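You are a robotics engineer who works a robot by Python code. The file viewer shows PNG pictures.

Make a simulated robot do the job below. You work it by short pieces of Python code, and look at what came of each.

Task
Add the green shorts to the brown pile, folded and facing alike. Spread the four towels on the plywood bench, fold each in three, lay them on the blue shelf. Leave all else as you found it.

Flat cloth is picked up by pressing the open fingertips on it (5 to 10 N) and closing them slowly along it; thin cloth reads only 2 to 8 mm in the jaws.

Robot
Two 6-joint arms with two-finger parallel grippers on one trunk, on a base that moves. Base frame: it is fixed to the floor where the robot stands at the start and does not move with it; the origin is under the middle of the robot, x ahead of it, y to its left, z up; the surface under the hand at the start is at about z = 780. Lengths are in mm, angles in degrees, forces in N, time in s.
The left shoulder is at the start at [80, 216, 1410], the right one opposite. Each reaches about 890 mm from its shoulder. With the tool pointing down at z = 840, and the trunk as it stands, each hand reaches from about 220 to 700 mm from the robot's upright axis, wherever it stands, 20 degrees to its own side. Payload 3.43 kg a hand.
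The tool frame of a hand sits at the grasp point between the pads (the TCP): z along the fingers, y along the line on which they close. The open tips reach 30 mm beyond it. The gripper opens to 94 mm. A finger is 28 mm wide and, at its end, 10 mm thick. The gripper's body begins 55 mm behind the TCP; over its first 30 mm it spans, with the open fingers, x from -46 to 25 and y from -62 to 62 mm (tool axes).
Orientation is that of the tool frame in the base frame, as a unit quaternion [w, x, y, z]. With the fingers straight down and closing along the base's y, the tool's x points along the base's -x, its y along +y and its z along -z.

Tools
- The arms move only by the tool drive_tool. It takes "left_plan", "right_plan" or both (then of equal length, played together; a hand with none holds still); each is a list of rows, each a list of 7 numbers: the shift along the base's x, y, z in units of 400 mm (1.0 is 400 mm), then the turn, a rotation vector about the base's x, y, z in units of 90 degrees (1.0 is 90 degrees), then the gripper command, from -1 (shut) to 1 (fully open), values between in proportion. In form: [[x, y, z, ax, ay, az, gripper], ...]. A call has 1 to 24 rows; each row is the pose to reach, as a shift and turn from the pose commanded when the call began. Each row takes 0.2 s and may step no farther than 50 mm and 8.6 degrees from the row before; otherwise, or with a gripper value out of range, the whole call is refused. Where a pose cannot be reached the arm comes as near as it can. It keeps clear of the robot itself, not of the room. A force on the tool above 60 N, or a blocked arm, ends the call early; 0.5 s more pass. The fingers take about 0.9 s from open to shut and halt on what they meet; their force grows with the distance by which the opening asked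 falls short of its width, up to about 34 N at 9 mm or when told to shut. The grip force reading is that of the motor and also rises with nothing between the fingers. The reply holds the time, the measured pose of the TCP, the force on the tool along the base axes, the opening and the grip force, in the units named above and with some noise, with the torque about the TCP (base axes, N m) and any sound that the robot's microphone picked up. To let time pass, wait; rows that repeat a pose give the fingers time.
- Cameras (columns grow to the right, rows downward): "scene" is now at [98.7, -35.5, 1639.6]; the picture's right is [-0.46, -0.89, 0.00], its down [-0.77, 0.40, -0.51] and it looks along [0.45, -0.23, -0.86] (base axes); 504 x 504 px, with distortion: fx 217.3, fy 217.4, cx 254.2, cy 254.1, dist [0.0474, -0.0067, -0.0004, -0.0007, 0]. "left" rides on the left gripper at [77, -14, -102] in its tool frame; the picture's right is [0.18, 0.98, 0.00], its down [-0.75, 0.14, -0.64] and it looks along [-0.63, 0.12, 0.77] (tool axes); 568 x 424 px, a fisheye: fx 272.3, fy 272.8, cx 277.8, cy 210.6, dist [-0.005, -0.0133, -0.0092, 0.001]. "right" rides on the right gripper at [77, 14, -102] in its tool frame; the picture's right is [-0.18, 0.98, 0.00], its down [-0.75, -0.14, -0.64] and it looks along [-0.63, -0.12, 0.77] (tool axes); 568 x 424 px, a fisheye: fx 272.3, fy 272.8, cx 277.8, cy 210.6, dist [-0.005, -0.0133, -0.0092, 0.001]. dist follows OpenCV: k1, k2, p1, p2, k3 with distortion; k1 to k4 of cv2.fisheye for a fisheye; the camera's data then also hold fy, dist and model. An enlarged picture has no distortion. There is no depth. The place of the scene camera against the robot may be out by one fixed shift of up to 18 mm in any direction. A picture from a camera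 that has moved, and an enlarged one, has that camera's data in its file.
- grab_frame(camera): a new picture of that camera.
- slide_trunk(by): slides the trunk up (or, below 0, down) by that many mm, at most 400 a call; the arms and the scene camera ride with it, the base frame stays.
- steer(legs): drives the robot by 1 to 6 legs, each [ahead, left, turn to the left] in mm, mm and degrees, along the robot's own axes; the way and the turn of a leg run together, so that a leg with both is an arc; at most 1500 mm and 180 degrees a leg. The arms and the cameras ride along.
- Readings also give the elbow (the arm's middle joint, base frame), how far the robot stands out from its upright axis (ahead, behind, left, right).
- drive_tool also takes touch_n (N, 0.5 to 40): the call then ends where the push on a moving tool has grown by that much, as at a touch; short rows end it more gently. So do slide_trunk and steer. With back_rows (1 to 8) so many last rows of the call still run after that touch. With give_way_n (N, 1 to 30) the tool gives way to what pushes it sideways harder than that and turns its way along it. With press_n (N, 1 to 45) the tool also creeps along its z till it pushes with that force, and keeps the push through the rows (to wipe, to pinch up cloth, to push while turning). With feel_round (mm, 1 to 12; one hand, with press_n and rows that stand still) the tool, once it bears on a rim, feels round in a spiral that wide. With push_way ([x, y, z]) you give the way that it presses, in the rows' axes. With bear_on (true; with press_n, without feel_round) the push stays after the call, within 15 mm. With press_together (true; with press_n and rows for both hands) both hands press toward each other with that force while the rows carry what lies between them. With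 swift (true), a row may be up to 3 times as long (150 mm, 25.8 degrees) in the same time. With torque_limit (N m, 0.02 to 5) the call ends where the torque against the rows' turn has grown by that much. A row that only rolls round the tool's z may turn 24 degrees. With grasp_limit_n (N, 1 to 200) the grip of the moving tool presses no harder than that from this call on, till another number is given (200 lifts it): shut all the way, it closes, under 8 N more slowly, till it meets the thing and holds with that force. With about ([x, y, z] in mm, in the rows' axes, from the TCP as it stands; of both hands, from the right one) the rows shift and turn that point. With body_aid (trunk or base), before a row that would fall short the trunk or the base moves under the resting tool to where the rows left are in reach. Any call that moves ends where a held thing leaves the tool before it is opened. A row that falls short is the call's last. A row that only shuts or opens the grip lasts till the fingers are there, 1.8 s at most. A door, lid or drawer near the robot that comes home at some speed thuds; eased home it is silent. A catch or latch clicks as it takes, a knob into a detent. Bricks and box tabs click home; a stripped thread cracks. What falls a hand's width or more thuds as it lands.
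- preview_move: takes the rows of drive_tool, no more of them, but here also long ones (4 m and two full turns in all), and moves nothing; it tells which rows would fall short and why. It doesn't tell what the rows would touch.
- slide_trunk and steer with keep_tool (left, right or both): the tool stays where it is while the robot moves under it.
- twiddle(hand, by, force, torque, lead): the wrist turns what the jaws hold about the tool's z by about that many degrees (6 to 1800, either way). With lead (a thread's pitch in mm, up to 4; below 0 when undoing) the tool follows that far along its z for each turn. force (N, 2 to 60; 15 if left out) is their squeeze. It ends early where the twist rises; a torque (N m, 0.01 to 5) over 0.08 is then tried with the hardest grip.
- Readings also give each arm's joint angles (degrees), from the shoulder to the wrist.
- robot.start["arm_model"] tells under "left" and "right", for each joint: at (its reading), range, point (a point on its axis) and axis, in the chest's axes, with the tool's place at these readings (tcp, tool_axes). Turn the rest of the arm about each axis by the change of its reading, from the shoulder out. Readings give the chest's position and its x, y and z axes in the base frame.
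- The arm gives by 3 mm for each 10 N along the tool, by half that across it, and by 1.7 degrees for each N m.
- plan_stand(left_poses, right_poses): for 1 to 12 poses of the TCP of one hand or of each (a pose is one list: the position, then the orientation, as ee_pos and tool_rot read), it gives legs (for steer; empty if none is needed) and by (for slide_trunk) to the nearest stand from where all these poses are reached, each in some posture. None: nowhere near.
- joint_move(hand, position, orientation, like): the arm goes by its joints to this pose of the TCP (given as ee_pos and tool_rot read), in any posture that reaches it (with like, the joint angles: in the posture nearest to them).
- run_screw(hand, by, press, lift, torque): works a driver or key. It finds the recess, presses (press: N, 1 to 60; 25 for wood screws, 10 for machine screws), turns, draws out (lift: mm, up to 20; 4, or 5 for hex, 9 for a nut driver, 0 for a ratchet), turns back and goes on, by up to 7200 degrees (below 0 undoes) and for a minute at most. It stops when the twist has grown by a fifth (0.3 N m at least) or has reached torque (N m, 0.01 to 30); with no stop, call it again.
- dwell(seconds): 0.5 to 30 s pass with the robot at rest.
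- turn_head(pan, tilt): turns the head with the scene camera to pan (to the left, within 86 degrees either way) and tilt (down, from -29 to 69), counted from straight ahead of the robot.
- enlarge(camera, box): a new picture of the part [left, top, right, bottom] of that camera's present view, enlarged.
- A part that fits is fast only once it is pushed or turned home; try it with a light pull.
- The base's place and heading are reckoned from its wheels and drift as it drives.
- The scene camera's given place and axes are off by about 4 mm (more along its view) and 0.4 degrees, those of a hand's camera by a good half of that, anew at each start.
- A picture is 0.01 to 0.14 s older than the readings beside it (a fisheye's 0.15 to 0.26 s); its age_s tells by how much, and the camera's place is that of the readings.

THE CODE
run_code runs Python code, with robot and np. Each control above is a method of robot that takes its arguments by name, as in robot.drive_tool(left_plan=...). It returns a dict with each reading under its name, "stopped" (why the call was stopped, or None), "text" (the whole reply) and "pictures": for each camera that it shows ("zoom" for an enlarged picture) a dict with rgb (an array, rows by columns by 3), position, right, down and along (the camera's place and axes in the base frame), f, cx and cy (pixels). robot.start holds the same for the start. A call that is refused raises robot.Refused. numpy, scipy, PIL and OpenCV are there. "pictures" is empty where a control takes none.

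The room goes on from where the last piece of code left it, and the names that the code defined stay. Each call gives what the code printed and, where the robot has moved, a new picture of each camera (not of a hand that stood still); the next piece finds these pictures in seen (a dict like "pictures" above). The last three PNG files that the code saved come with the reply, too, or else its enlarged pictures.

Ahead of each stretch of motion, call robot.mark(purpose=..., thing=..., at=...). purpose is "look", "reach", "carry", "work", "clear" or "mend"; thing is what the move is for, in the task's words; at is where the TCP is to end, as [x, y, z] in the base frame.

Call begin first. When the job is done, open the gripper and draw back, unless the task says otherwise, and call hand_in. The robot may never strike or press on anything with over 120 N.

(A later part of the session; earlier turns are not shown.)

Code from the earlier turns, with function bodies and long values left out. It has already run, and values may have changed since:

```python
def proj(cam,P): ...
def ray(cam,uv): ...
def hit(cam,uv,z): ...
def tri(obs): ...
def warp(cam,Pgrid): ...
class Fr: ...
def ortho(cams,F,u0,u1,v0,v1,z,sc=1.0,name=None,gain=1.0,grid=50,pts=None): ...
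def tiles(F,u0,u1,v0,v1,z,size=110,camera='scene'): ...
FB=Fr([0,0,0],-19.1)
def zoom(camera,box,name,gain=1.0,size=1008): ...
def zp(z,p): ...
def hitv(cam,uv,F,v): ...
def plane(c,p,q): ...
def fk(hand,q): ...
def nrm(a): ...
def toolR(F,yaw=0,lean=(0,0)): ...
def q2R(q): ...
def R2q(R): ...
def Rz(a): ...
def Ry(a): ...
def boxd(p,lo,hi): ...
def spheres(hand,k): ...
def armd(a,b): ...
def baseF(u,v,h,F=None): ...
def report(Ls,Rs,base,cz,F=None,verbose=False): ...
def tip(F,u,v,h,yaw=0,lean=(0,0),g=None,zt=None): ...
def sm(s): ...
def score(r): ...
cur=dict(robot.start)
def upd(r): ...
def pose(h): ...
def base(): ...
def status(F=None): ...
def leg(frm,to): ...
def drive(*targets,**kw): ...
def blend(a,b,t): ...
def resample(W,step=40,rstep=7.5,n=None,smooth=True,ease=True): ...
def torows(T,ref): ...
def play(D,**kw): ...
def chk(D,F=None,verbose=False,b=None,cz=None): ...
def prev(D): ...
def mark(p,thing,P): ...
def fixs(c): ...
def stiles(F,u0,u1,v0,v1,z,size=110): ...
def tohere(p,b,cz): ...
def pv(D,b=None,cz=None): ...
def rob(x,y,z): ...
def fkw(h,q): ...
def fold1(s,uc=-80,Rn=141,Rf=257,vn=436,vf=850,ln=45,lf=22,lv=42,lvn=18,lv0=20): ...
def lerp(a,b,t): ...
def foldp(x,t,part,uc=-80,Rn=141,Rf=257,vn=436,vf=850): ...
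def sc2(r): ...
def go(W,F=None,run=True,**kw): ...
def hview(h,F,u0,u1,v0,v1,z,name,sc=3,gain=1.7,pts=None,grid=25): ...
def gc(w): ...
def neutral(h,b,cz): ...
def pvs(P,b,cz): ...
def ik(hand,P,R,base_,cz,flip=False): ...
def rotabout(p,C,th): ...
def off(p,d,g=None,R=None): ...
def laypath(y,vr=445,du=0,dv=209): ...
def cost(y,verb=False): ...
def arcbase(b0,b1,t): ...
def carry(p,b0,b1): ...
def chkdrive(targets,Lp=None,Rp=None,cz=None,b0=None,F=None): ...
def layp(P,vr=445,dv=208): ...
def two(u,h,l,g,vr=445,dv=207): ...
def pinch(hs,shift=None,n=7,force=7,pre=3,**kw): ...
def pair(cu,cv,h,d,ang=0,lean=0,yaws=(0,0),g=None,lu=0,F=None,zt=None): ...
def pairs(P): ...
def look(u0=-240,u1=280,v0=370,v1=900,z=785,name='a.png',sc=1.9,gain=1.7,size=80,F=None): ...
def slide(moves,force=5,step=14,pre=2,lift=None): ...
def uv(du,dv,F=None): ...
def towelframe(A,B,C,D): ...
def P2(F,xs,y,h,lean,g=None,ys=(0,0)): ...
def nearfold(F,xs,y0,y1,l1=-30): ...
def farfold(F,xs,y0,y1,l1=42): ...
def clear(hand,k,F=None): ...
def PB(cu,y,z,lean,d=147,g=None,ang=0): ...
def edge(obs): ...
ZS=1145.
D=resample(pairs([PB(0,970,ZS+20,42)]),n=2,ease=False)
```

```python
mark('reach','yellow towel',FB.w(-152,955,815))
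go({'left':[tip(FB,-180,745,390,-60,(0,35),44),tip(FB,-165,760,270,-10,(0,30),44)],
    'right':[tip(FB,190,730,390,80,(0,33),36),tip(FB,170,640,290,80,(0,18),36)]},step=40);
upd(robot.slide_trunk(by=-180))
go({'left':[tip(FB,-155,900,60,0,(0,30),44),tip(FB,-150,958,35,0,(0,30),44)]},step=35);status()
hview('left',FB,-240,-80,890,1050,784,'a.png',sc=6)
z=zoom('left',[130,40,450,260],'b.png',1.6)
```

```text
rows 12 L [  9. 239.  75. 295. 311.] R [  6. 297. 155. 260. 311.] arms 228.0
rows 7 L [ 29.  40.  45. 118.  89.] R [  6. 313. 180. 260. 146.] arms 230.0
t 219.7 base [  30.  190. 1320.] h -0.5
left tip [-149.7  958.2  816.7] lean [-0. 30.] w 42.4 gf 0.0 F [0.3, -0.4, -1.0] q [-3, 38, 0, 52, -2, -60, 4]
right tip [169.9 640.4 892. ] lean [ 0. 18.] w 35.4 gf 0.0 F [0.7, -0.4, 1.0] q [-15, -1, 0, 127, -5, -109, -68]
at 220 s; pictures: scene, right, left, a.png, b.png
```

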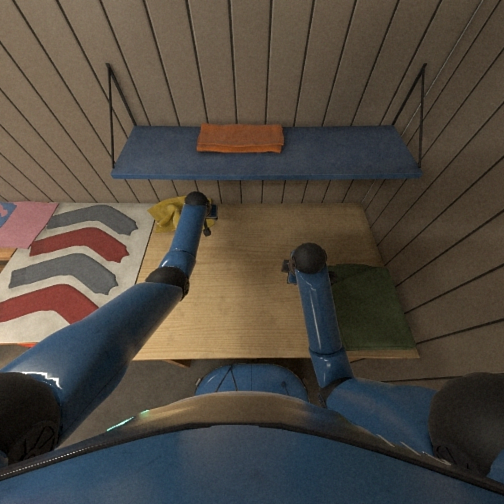

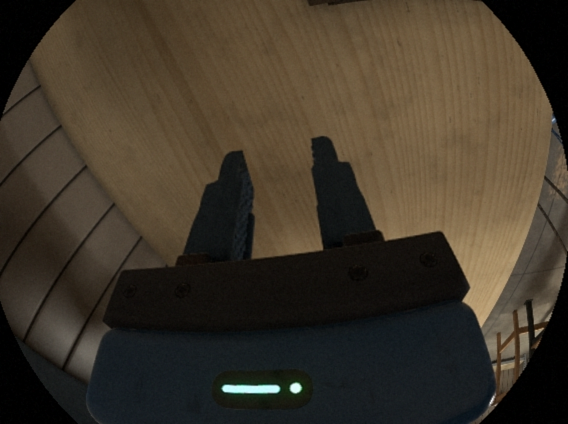

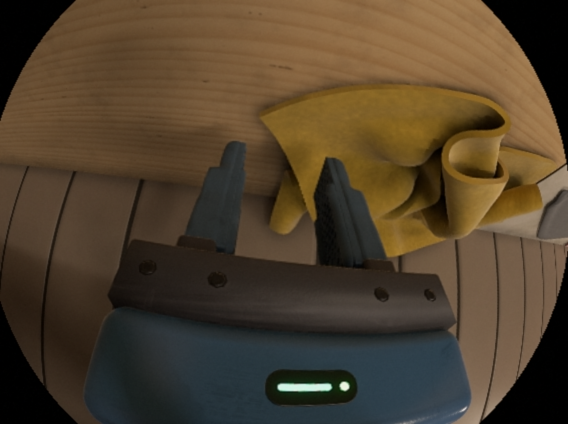

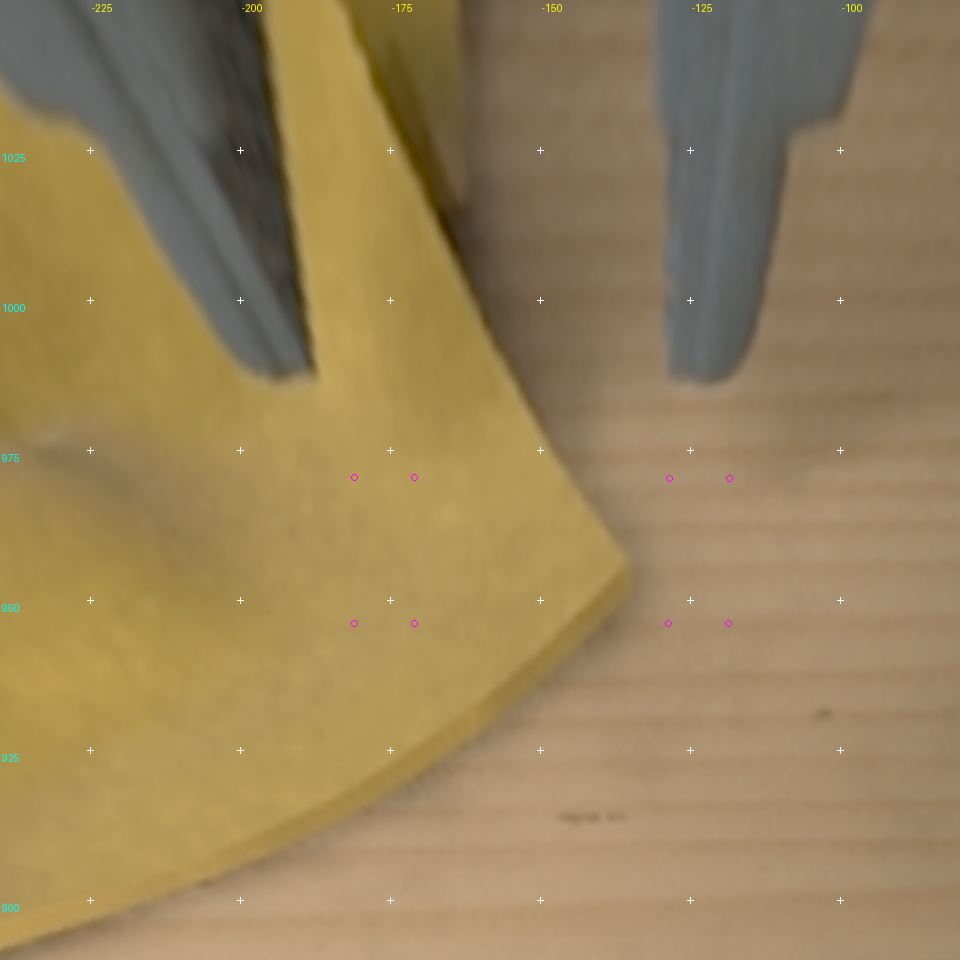

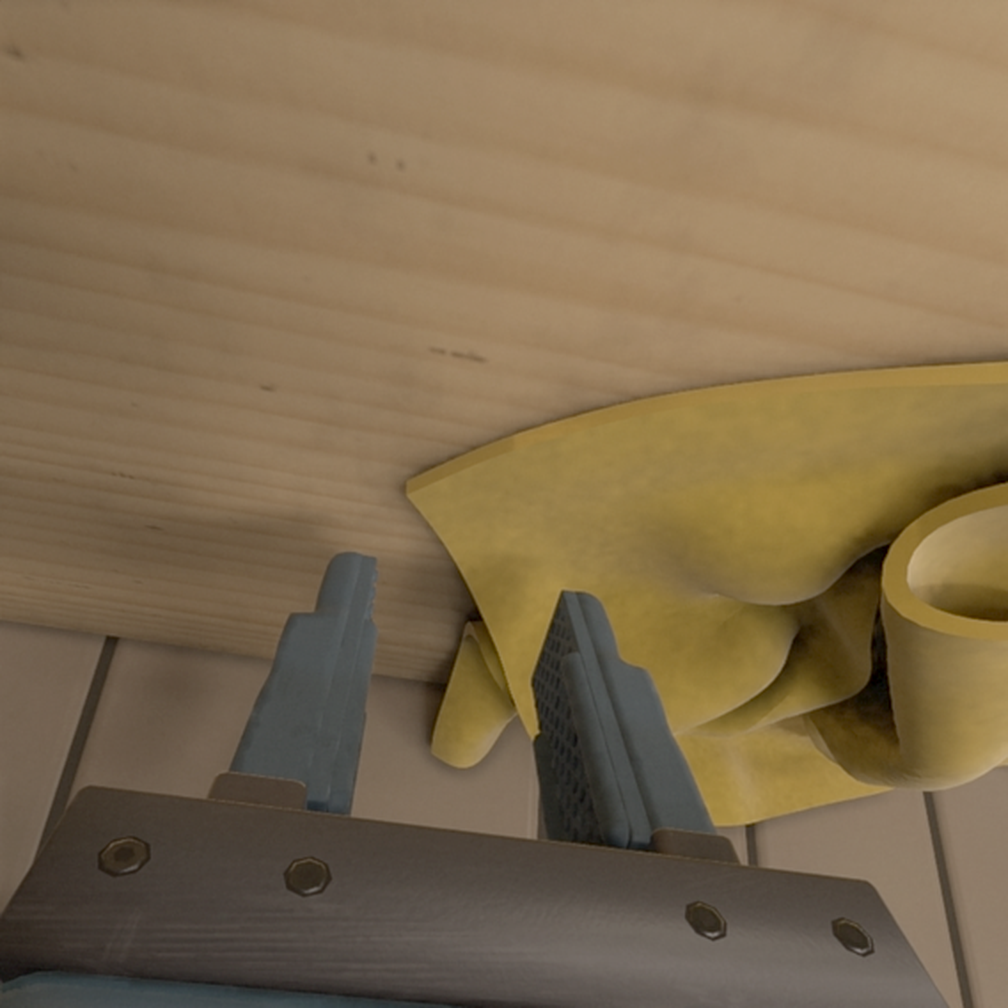

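```python
go({'left':[tip(FB,-153,962,11,0,(-3,30),44)]},step=12)
pinch(['left'],{'left':-18*FB.u},n=7);status()
z=zoom('left',[170,60,410,260],'b.png',1.6)
```

```text
rows 4 L [ 41.  24.  58. 114.  65.] R [  6. 314. 180. 260. 146.] arms 230.0
t 223.5 base [  30.  189. 1320.] h -0.5
left tip [-169.9  968.1  789.8] lean [-3. 31.] w 7.2 gf 3.8 F [-0.8, -5.1, 7.5] q [-2, 42, 0, 39, -5, -51, 4]
right tip [170.4 639.6 892.3] lean [ 0. 18.] w 35.4 gf 0.1 F [1.0, -0.4, 0.5] q [-15, -1, 0, 127, -5, -109, -68]
at 224 s; pictures: scene, left, b.png
```

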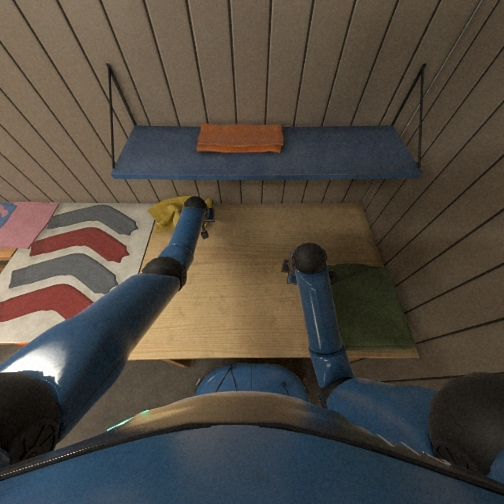

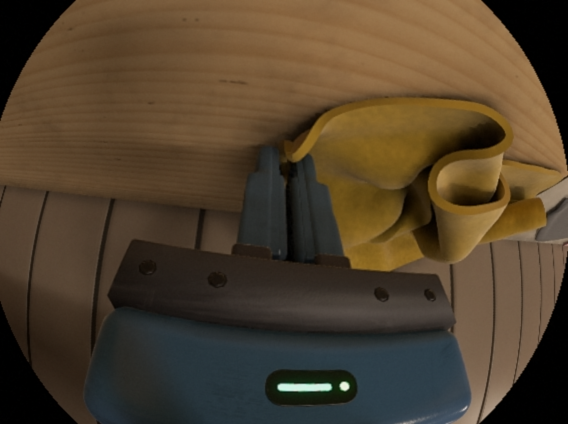

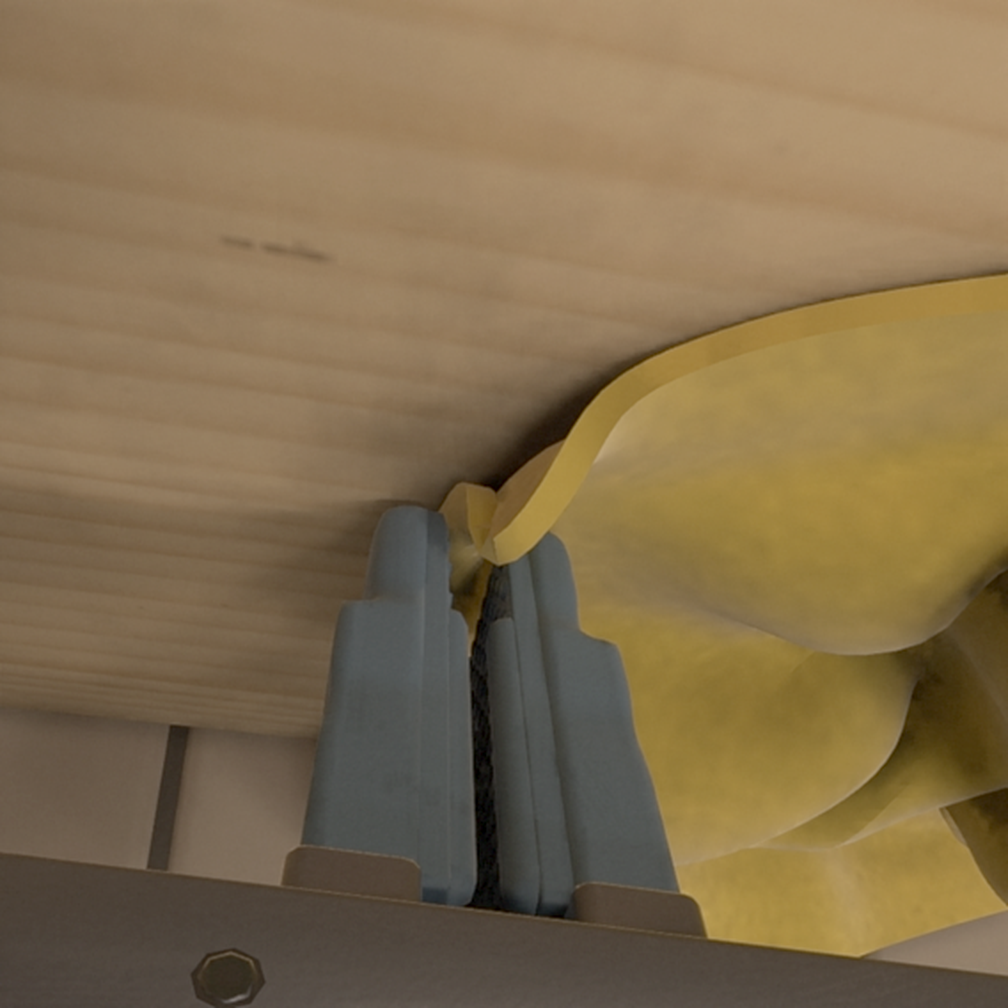

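```python
mark('work','yellow towel',FB.w(0,500,840))
go({'left':[tip(FB,-120,940,45,-5,(-5,30)),tip(FB,20,830,85,-20,(-5,28)),tip(FB,40,690,70,-45,(-5,20)),tip(FB,0,500,30,-60,(-3,12))],
    'right':[tip(FB,200,640,110,80,(0,18)),tip(FB,290,640,115,70,(0,18)),tip(FB,290,660,115,70,(0,18)),tip(FB,280,680,115,70,(0,18))]},step=32);status()
look(-420,280,430,1080,sc=1.45);
```

```text
rows 19 L [  9.  27.  44. 115.  69.] R [  6. 288. 140. 180. 136.] arms 116.0
OFF left 6
t 227.8 base [  30.  190. 1320.] h -0.5
left tip [ -2.5 499.3 806.1] lean [-4. 12.] w 3.8 gf 34.1 F [0.9, -1.8, 0.8] q [-48, -13, 0, 124, -12, -105, -15]
right tip [279.7 681.  896.4] lean [-0. 18.] w 35.4 gf 0.0 F [-0.1, -0.1, 0.3] q [5, 4, 0, 122, 2, -109, -75]
at 228 s; pictures: scene, right, left, a.png
```

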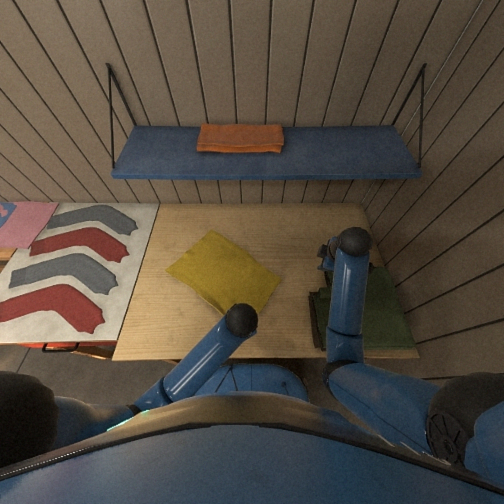

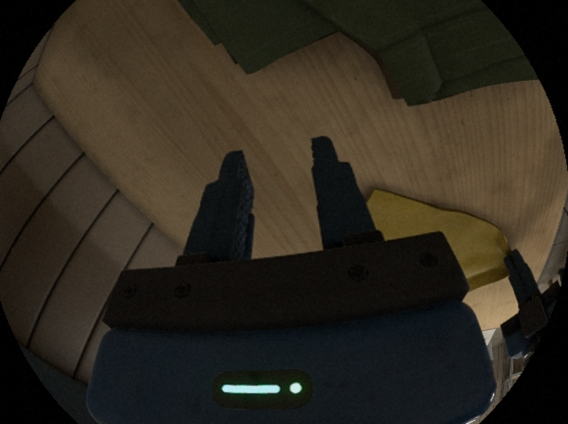

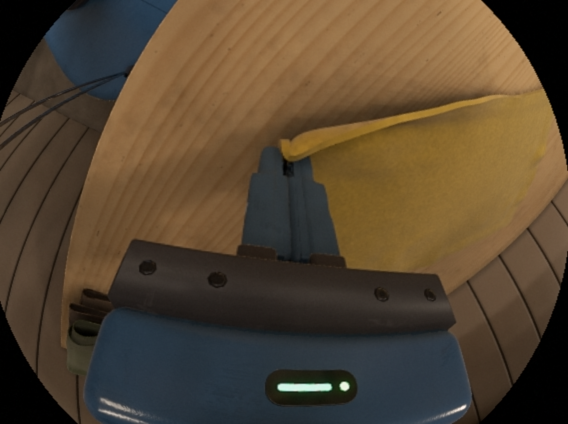

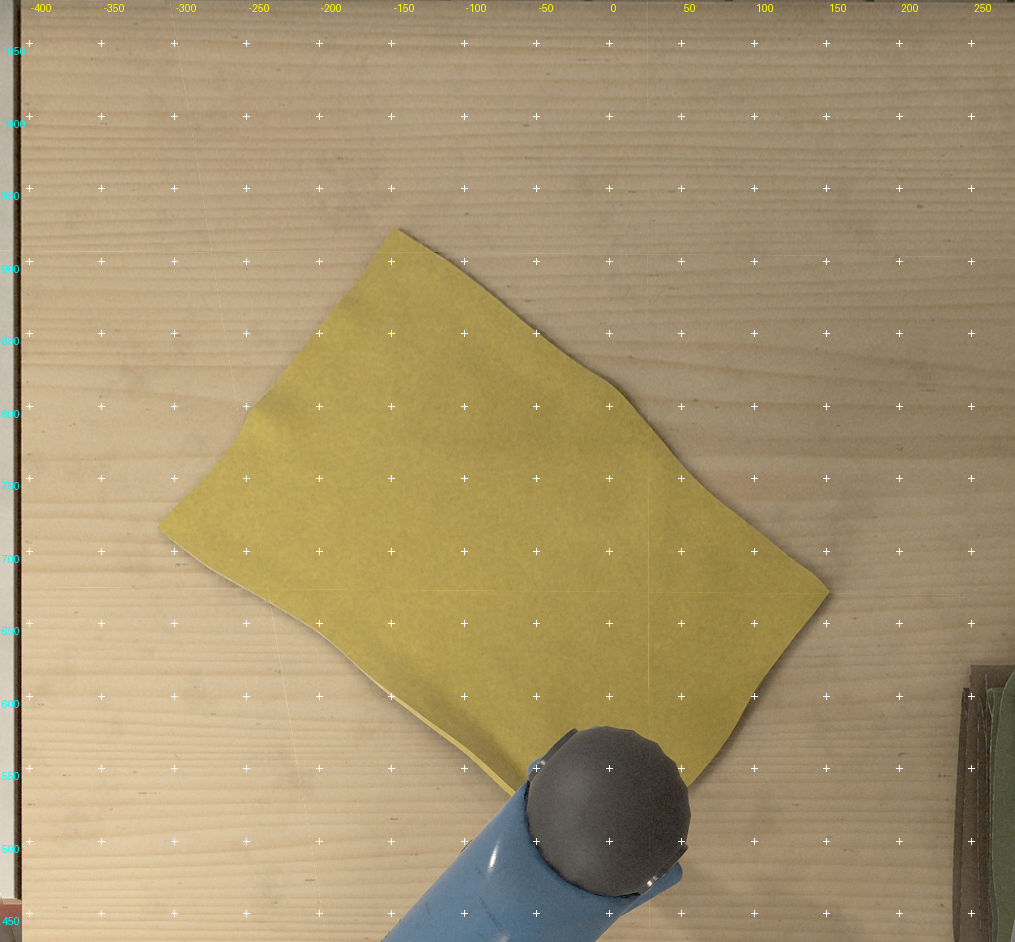

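```python
FT,LT=towelframe((-2,467),(152,672),(-147,922),(-311,717))
mark('reach','yellow towel',FT.w(108,12,815))
upd(robot.slide_trunk(by=110,keep_tool='both'))
go({'right':[tip(FT,120,-20,60,80,(0,4),34),tip(FT,107,11,24,90,(0,4),34)]},step=30);status(FT)
hview('right',FT,30,190,-70,90,784,'b.png',sc=5);
```

```text
L 394 ang 50.6 [array([-128.,   -6.]), array([128.,   6.]), array([131., 395.]), array([-131.,  392.])]
rows 11 L [  8. 207. 330. 490.  92.] R [ 22. 130. 141. 193. 103.] arms 93.0
t 233.1 base [-322. -206. 1430.] h -51.0
left tip [-103.5   14.6  806. ] lean [ 7. 11.] w 3.8 gf 34.3 F [1.1, -0.8, -1.0] q [-48, -14, 0, 105, -12, -85, -12]
right tip [106.7  11.4 806.4] lean [-0.  4.] w 35.4 gf 0.0 F [-0.1, -0.4, -1.3] q [-15, 6, 0, 85, 2, -88, -126]
at 233 s; pictures: scene, right, b.png
```

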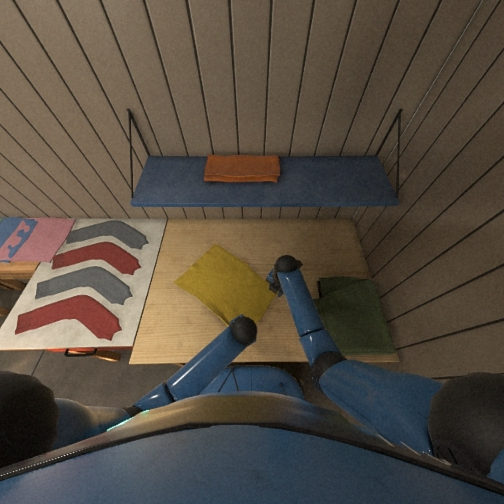

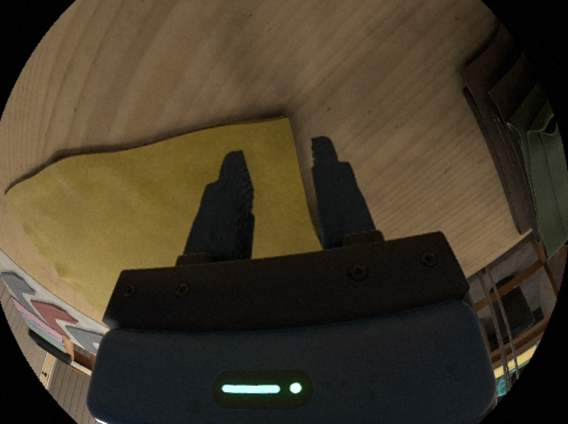

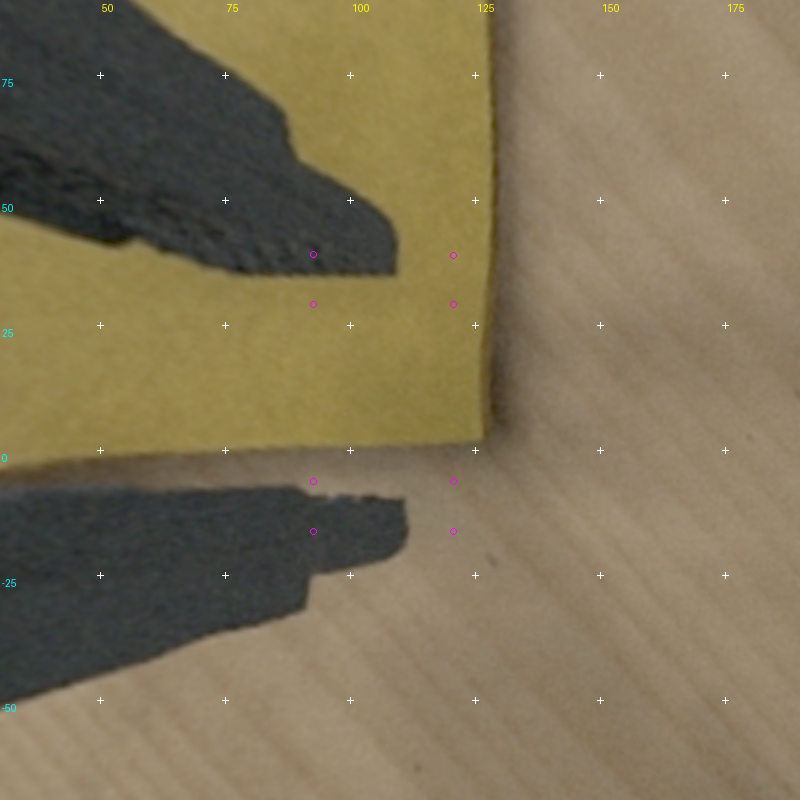

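```python
go({'right':[tip(FT,106,14,5,90,(0,4),34)]},step=14)
pinch(['right'],{'right':14*FT.v},n=6);status(FT)
d=np.linalg.norm((pose('left')[0]+30*pose('left')[1][:,2])-(pose('right')[0]+30*pose('right')[1][:,2]));print(d)
Y=(-108,90);dd=d-3
P=[pair(35,615,110,dd,46,14,Y),pair(0,700,270,dd,22,35,Y),pair(20,745,335,dd,0,46,Y),pair(25,690,290,dd,0,40,Y),pair(25,560,130,dd,0,22,Y),pair(25,490,45,dd,0,14,Y),pair(25,455,16,dd,0,12,Y)]
mark('work','yellow towel',P[-1][1][0])
if cur['right_width']>1.5: go(pairs(P),step=35,rstep=6);status()
look();
```

```text
rows 3 L [  8. 208. 330. 490.  93.] R [ 28. 116. 159. 260.  84.] arms 90.0
t 236.8 base [-323. -207. 1430.] h -51.0
left tip [-103.9   14.2  806.2] lean [ 7. 11.] w 3.8 gf 33.8 F [1.3, -1.0, -1.0] q [-48, -14, 0, 105, -12, -85, -12]
right tip [106.1  28.7 782.9] lean [0. 4.] w 4.5 gf 34.3 F [-2.4, -0.9, 6.9] q [-17, 9, 0, 77, 2, -82, -125]
211.83361928183214
rows 25 L [  8. 217. 138. 351.  86.] R [ 15. 117.  93. 178.  86.] arms 85.0
t 242.9 base [  30.  190. 1430.] h -0.5
left tip [-79.4 455.3 797.7] lean [-0. 12.] w 3.7 gf 32.8 F [0.3, -0.9, 1.1] q [-38, -28, 0, 113, -8, -76, -69]
right tip [129.9 453.7 794.7] lean [ 0. 12.] w 4.3 gf 33.7 F [-0.7, -1.4, 0.6] q [-41, -27, 0, 112, -8, -75, -48]
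at 243 s; pictures: scene, right, left, a.png
```

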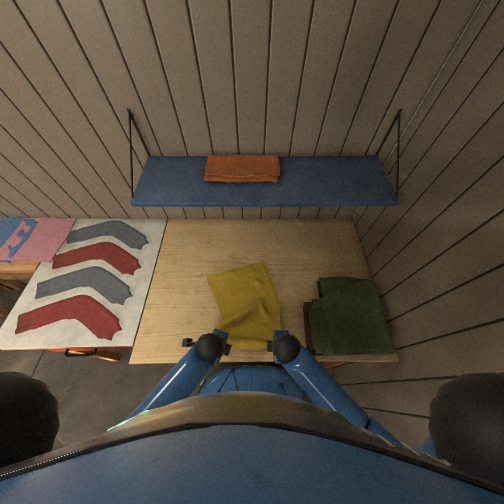

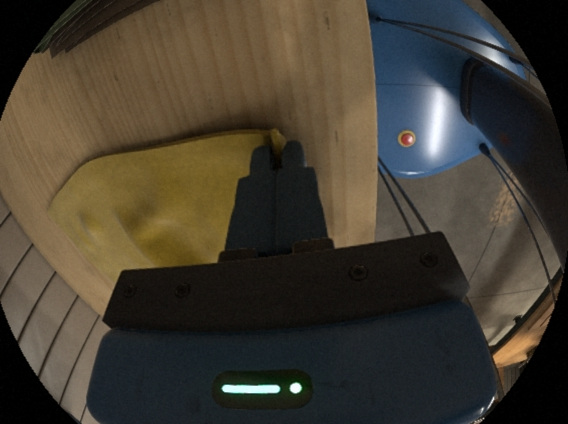

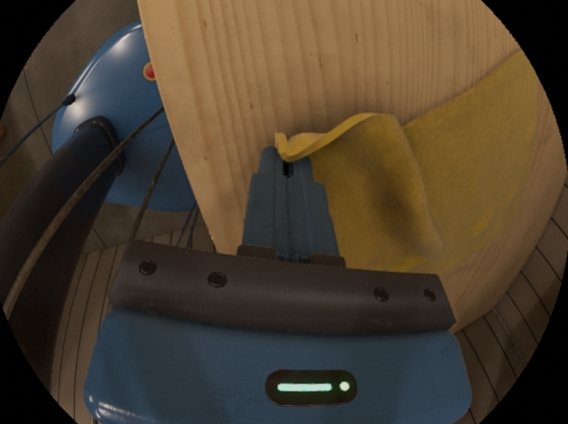

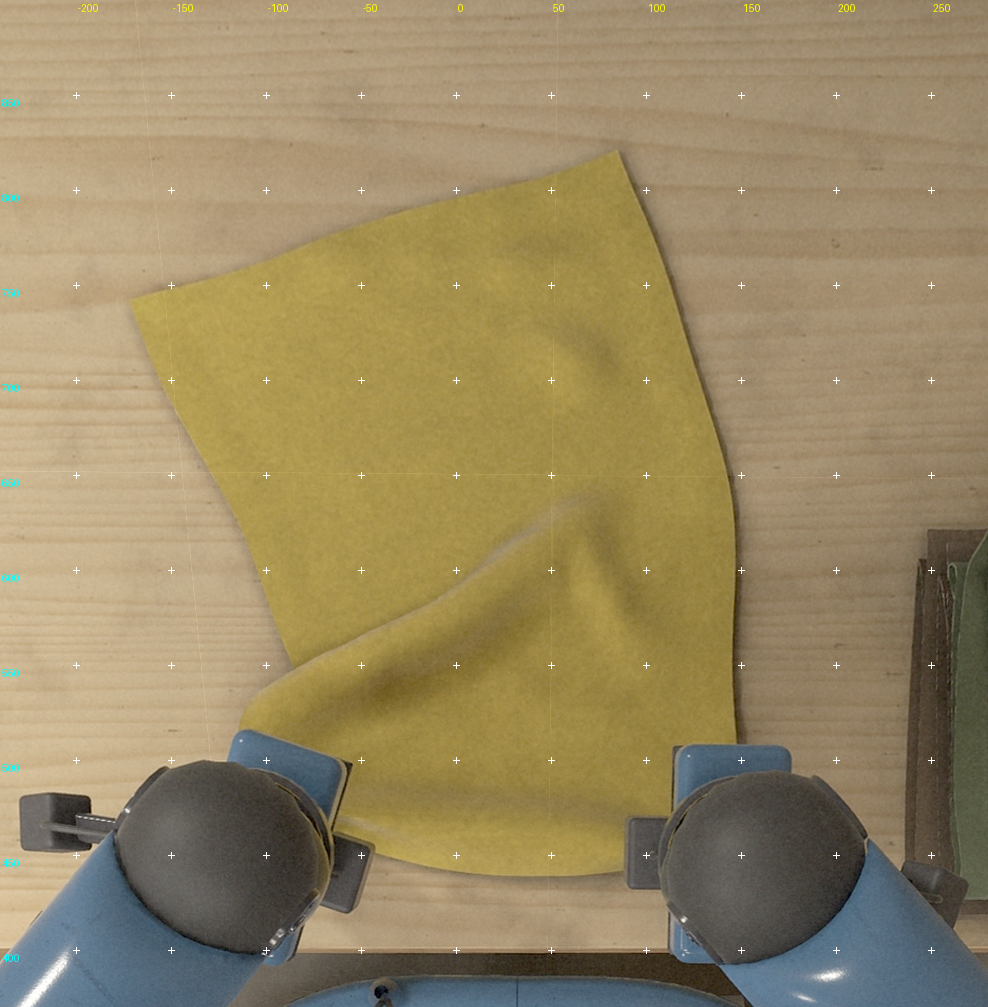

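```python
go({'left':[tip(FB,-82,446,9,-108,(0,10))],'right':[tip(FB,130,455,9,90,(0,10))]},step=10)
play(resample({'left':[tip(FB,-82,446,10,-108,(0,10),30)],'right':[tip(FB,130,455,10,90,(0,10),30)]},n=3,ease=False))
mark('work','yellow towel',FB.w(115,815,815))
go({'left':[tip(FB,-88,425,6,-105,(0,3),30),tip(FB,-96,400,6,-100,(0,3),30),tip(FB,-100,410,50,-95,(0,3),30),tip(FB,-135,660,60,-75,(0,3),30),tip(FB,-142,725,35,-70,(0,0),24)],
    'right':[tip(FB,130,435,6,90,(0,3),30),tip(FB,130,410,6,90,(0,3),30),tip(FB,128,420,50,92,(0,3),30),tip(FB,85,720,60,105,(0,3),30),tip(FB,74,785,35,108,(0,0),24)]},step=32)
upd(robot.slide_trunk(by=-70,keep_tool='both'));status()
look();
```

```text
rows 3 L [ 19. 243. 379. 583.  82.] R [ 16. 236. 376. 178.  82.] arms 105.0
rows 16 L [ 20.  92.  84. 285.  85.] R [ 15.  21.  39. 173.  84.] arms 112.0
t 251.1 base [  29.  190. 1360.] h -0.5
left tip [-142.7  725.2  817.7] lean [-0.  0.] w 23.7 gf 0.0 F [-1.7, -1.4, 0.3] q [-5, 16, 0, 86, 0, -102, -65]
right tip [ 74.1 785.4 817.2] lean [0. 0.] w 24.2 gf 0.1 F [-1.8, -0.5, 1.0] q [-19, 32, 0, 61, 0, -93, -89]
at 251 s; pictures: scene, right, left, a.png
```

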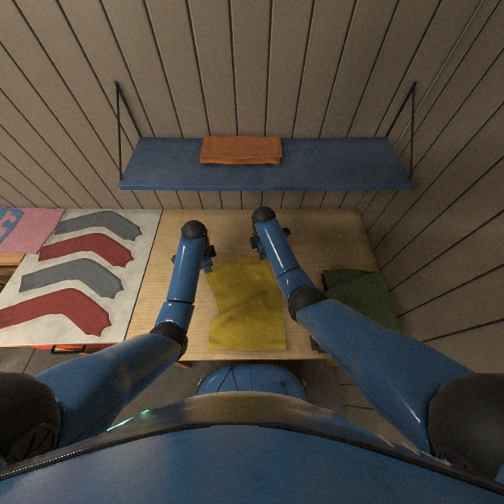

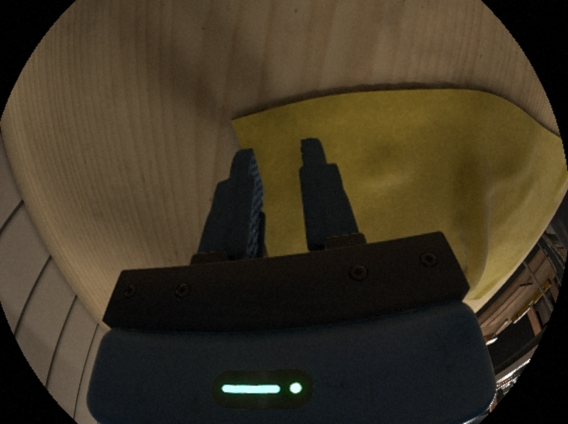

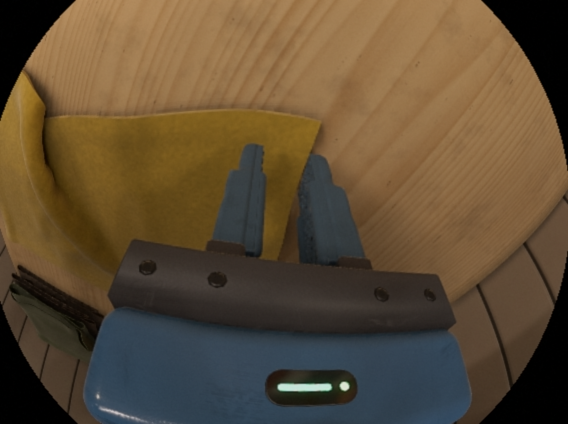

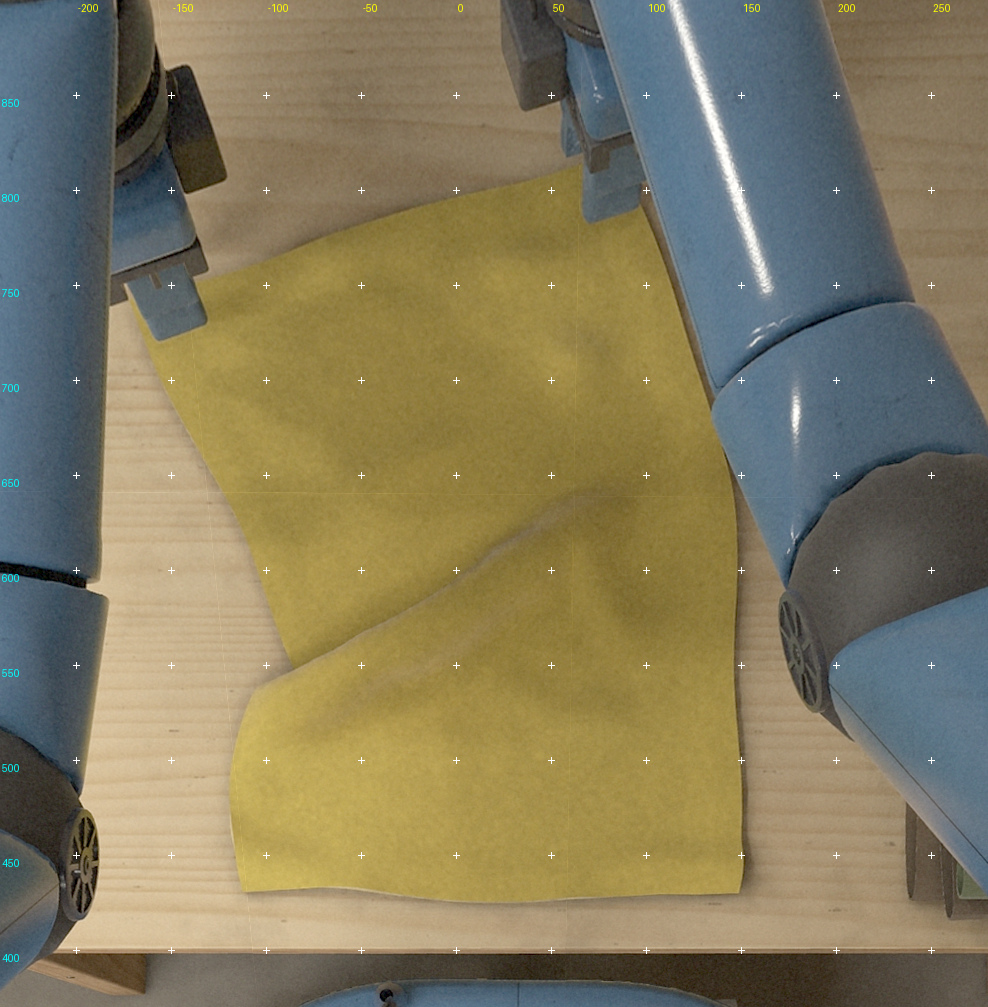

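```python
import inspect
status(FB)
look(-300,400,380,950,782,'y0.png')
```

```text
t 251.1 base [  29.  190. 1360.] h -0.5
left tip [-142.7  725.2  817.7] lean [-0.  0.] w 23.7 gf 0.0 F [-1.7, -1.4, 0.3] q [-5, 16, 0, 86, 0, -102, -65]
right tip [ 74.1 785.4 817.2] lean [0. 0.] w 24.2 gf 0.1 F [-1.8, -0.5, 1.0] q [-19, 32, 0, 61, 0, -93, -89]
at 251 s; pictures: y0.png
```

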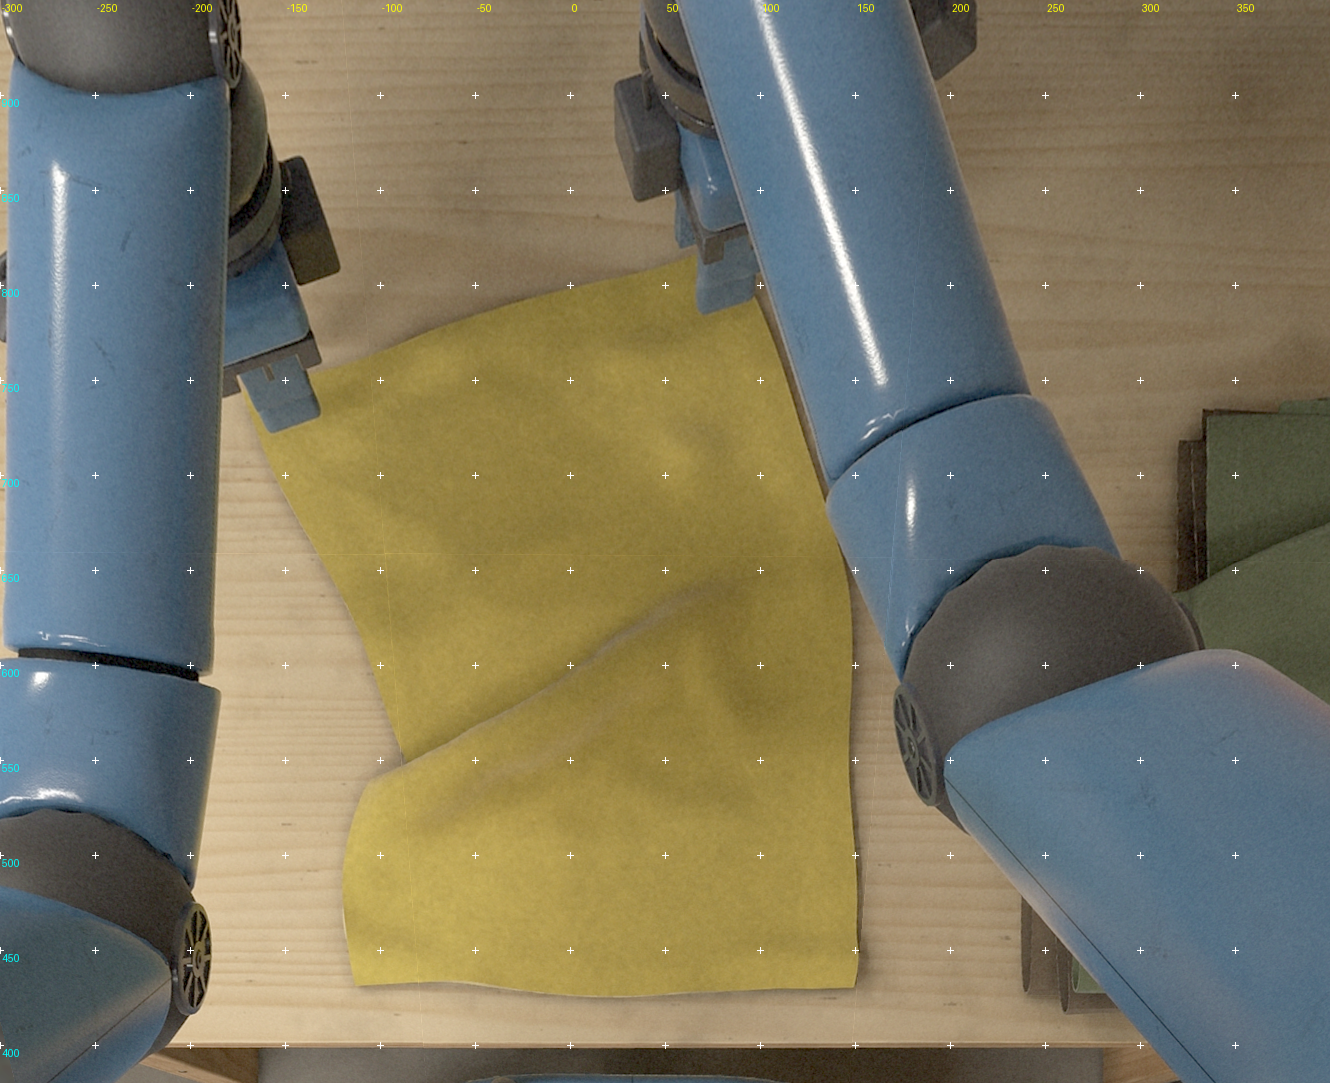

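```python
W={'left':[tip(FB,-142,725,5,-70),tip(FB,-90,805,5,-88),tip(FB,-90,790,50,-90)],'right':[tip(FB,74,785,5,108),tip(FB,128,798,5,90),tip(FB,128,785,50,90)]}
try: go(W,run=False);print('ok')
except Exception as e: print(e)
```

```text
rows 5 L [ 16.  65.  24. 219.  87.] R [ 17.  45.  27. 221.  87.] arms 124.0
ok
at 251 s; pictures: scene
```

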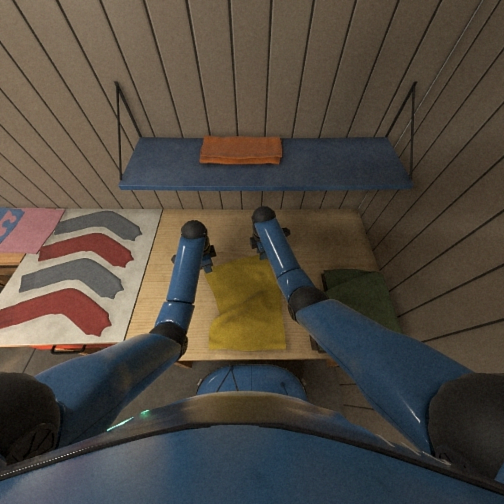

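```python
b,cz=base()
print(report([tip(FB,-90,805,0,-88,(0,5))],[tip(FB,128,798,0,90,(0,5))],b,cz))
mark('work','yellow towel: smooth it flat',FB.w(-90,805,812))
go({'left':[tip(FB,-142,725,5,-70,(0,4))],'right':[tip(FB,74,785,5,108,(0,4))]},step=18)
r=slide({'left':(uv(52,80),None,-19),'right':(uv(54,13),None,-18)},force=5)
print(r['stopped']);status()
look(-250,300,380,900,782,'y1.png')
```

```text
[ 31.  59.  70. 221.  78.  31.  59.  74. 229.  78. 125.]
rows 3 L [ 15. 130.  91. 288.  84.] R [ 24.  56.  48. 234.  83.] arms 131.0
None
t 254.6 base [  30.  189. 1360.] h -0.5
left tip [-88.6 803.9 785.3] lean [1. 3.] w 23.7 gf 0.3 F [-2.1, 1.7, 3.4] q [-10, 30, 0, 59, 1, -86, -79]
right tip [128.5 798.  784.7] lean [1. 4.] w 24.2 gf 0.1 F [0.8, 1.6, 4.4] q [-14, 30, 0, 59, -2, -85, -77]
at 255 s; pictures: scene, right, left, y1.png
```

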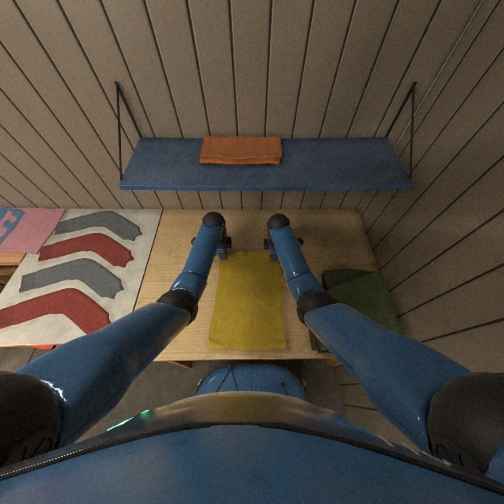

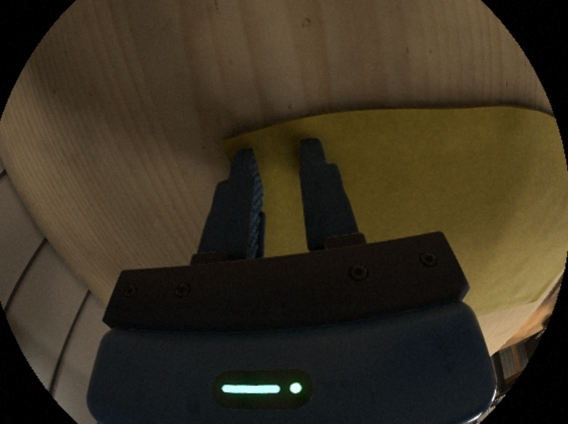

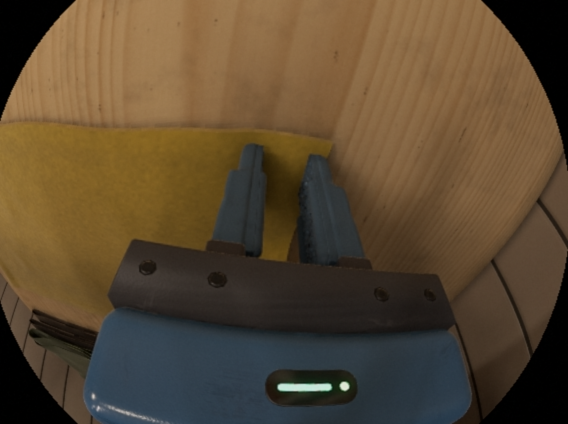

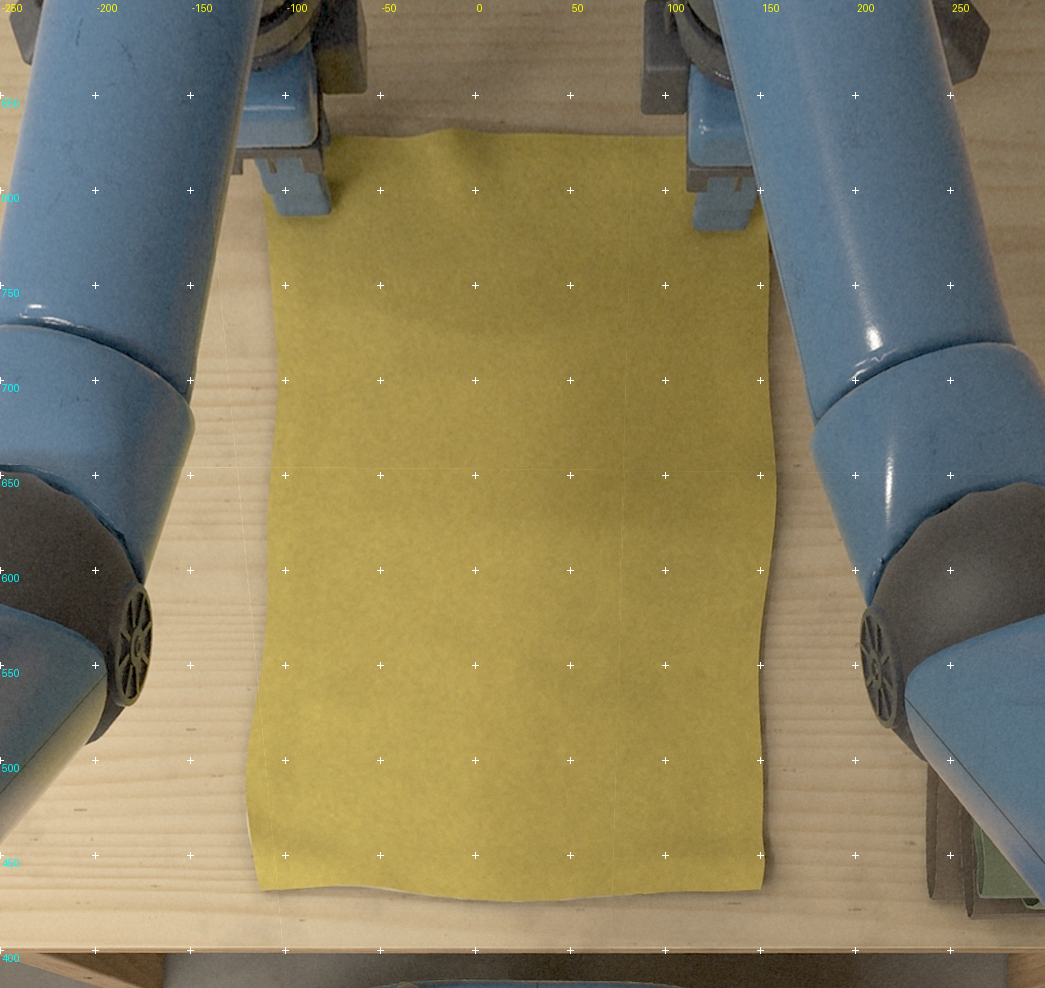

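```python
FT,L=towelframe((-113,432),(150,432),(154,828),(-110,828))
xs=(-109,109)
b,cz=base()
seq=[P2(FT,xs,360,40,4,30),P2(FT,xs,200,70,4,34),P2(FT,xs,30,50,4,34),P2(FT,xs,12,25,4,34),P2(FT,xs,12,5,4,34)]+nearfold(FT,xs,25,222)+[P2(FT,xs,229,12,-14),P2(FT,xs,244,9,-3),P2(FT,xs,284,8,0),P2(FT,xs,330,40,0),P2(FT,xs,L-12,25,-3),P2(FT,xs,L-12,5,-3)]+farfold(FT,xs,L-27,170)
for c in (1345,1360,1375,1389):
    print(c,report([s[0] for s in seq],[s[1] for s in seq],b,c))
    for i,s in enumerate(seq):
        r=report([s[0]],[s[1]],b,c)
        if min(r[0],r[5])<5 or min(r[1],r[6])<20 or min(r[2],r[7])<20: print('   ',i,r)
print(pvs(pairs(seq[:23]),b,cz))
```

```text
L 396 ang -0.5 [array([-131.,   -1.]), array([131.,   1.]), array([132., 397.]), array([-132.,  395.])]
1345 [ -6.  31.  33. 191.  50.  -6.  27.  34. 190.  50. 126.]
    1 [  4. 241. 176. 392. 149.   4. 235. 178. 260. 149. 126.]
    7 [  2. 327. 243. 478. 172.   1. 320. 244. 257. 172. 126.]
    8 [ -3. 265. 188. 412. 162.  -3. 258. 190. 260. 162. 126.]
    9 [ -6. 174. 106. 346. 131.  -6. 169. 108. 260. 131. 126.]
    10 [ -6.  71.  84. 271.  68.  -5.  67.  84. 260.  68. 126.]
    11 [  2. 123. 106. 321.  80.   3. 118. 108. 260.  80. 126.]
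1360 [ -4.  24.  33. 191.  50.  -3.  20.  34. 190.  50. 126.]
    7 [  5. 317. 243. 478. 172.   4. 310. 244. 254. 172. 126.]
    8 [ -0. 256. 188. 412. 170.  -0. 250. 190. 260. 170. 126.]
    9 [ -4. 166. 106. 346. 131.  -3. 161. 108. 260. 131. 126.]
    10 [ -3.  63.  84. 271.  68.  -2.  59.  84. 260.  68. 126.]
1375 [ -1.  16.  33. 191.  50.  -1.  12.  34. 190.  50. 126.]
    8 [  2. 247. 188. 412. 170.   3. 241. 190. 260. 170. 126.]
    9 [ -1. 158. 106. 346. 131.  -1. 153. 108. 260. 131. 126.]
    10 [ -0.  54.  84. 271.  68.   1.  50.  84. 260.  68. 126.]
    16 [ 34.  16.  50. 191.  84.  32.  12.  50. 193.  84. 126.]
1389 [  1.   8.  33. 191.  50.   2.   4.  34. 190.  50. 126.]
    9 [  1. 150. 106. 346. 131.   2. 145. 108. 260. 131. 126.]
    10 [  3.  46.  84. 271.  68.   4.  42.  84. 260.  68. 126.]
    15 [ 32.  19.  34. 191. 104.  34.  15.  34. 193. 104. 126.]
    16 [ 28.   8.  46. 191.  84.  23.   4.  45. 193.  84. 126.]
left hand would fall short: row 11, 12, 13 (row 11: joint 5 at its end (1 is at the shoulder); short by 42.0 m
at 255 s; pictures: scene
```

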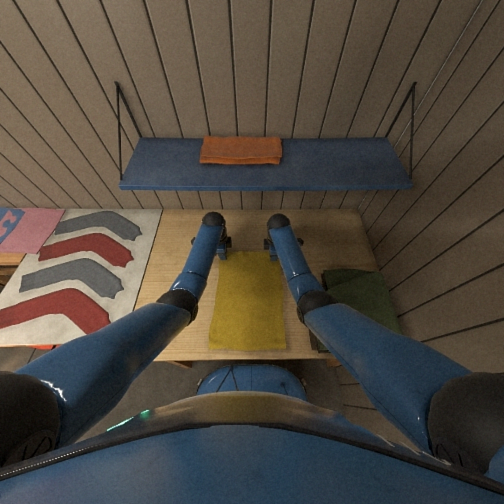

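```python
mark('reach','yellow towel: near edge',FT.w(0,12,812))
r=upd(robot.slide_trunk(by=30))
go(pairs([P2(FT,xs,330,45,4,30),P2(FT,xs,180,55,4,34),P2(FT,xs,25,45,4,34),P2(FT,xs,11,24,4,34)]),step=45)
status(FT)
look(-180,180,-40,440,782,'y2.png',F=FT,sc=2.2)
```

```text
rows 10 L [ 14.  76.  46. 238. 103.] R [ 14.  73.  51. 188. 103.] arms 126.0
t 258.1 base [  13. -241. 1389.] h 0.0
left tip [-109.4   10.7  806.5] lean [-0.  4.] w 34.7 gf 0.1 F [-0.4, -0.9, 0.4] q [-31, -28, 0, 123, -2, -91, -59]
right tip [108.4  10.5 806.2] lean [-0.  4.] w 34.1 gf 0.0 F [1.0, -0.6, 2.6] q [-38, -26, 0, 121, -2, -92, -52]
at 258 s; pictures: scene, right, left, y2.png
```

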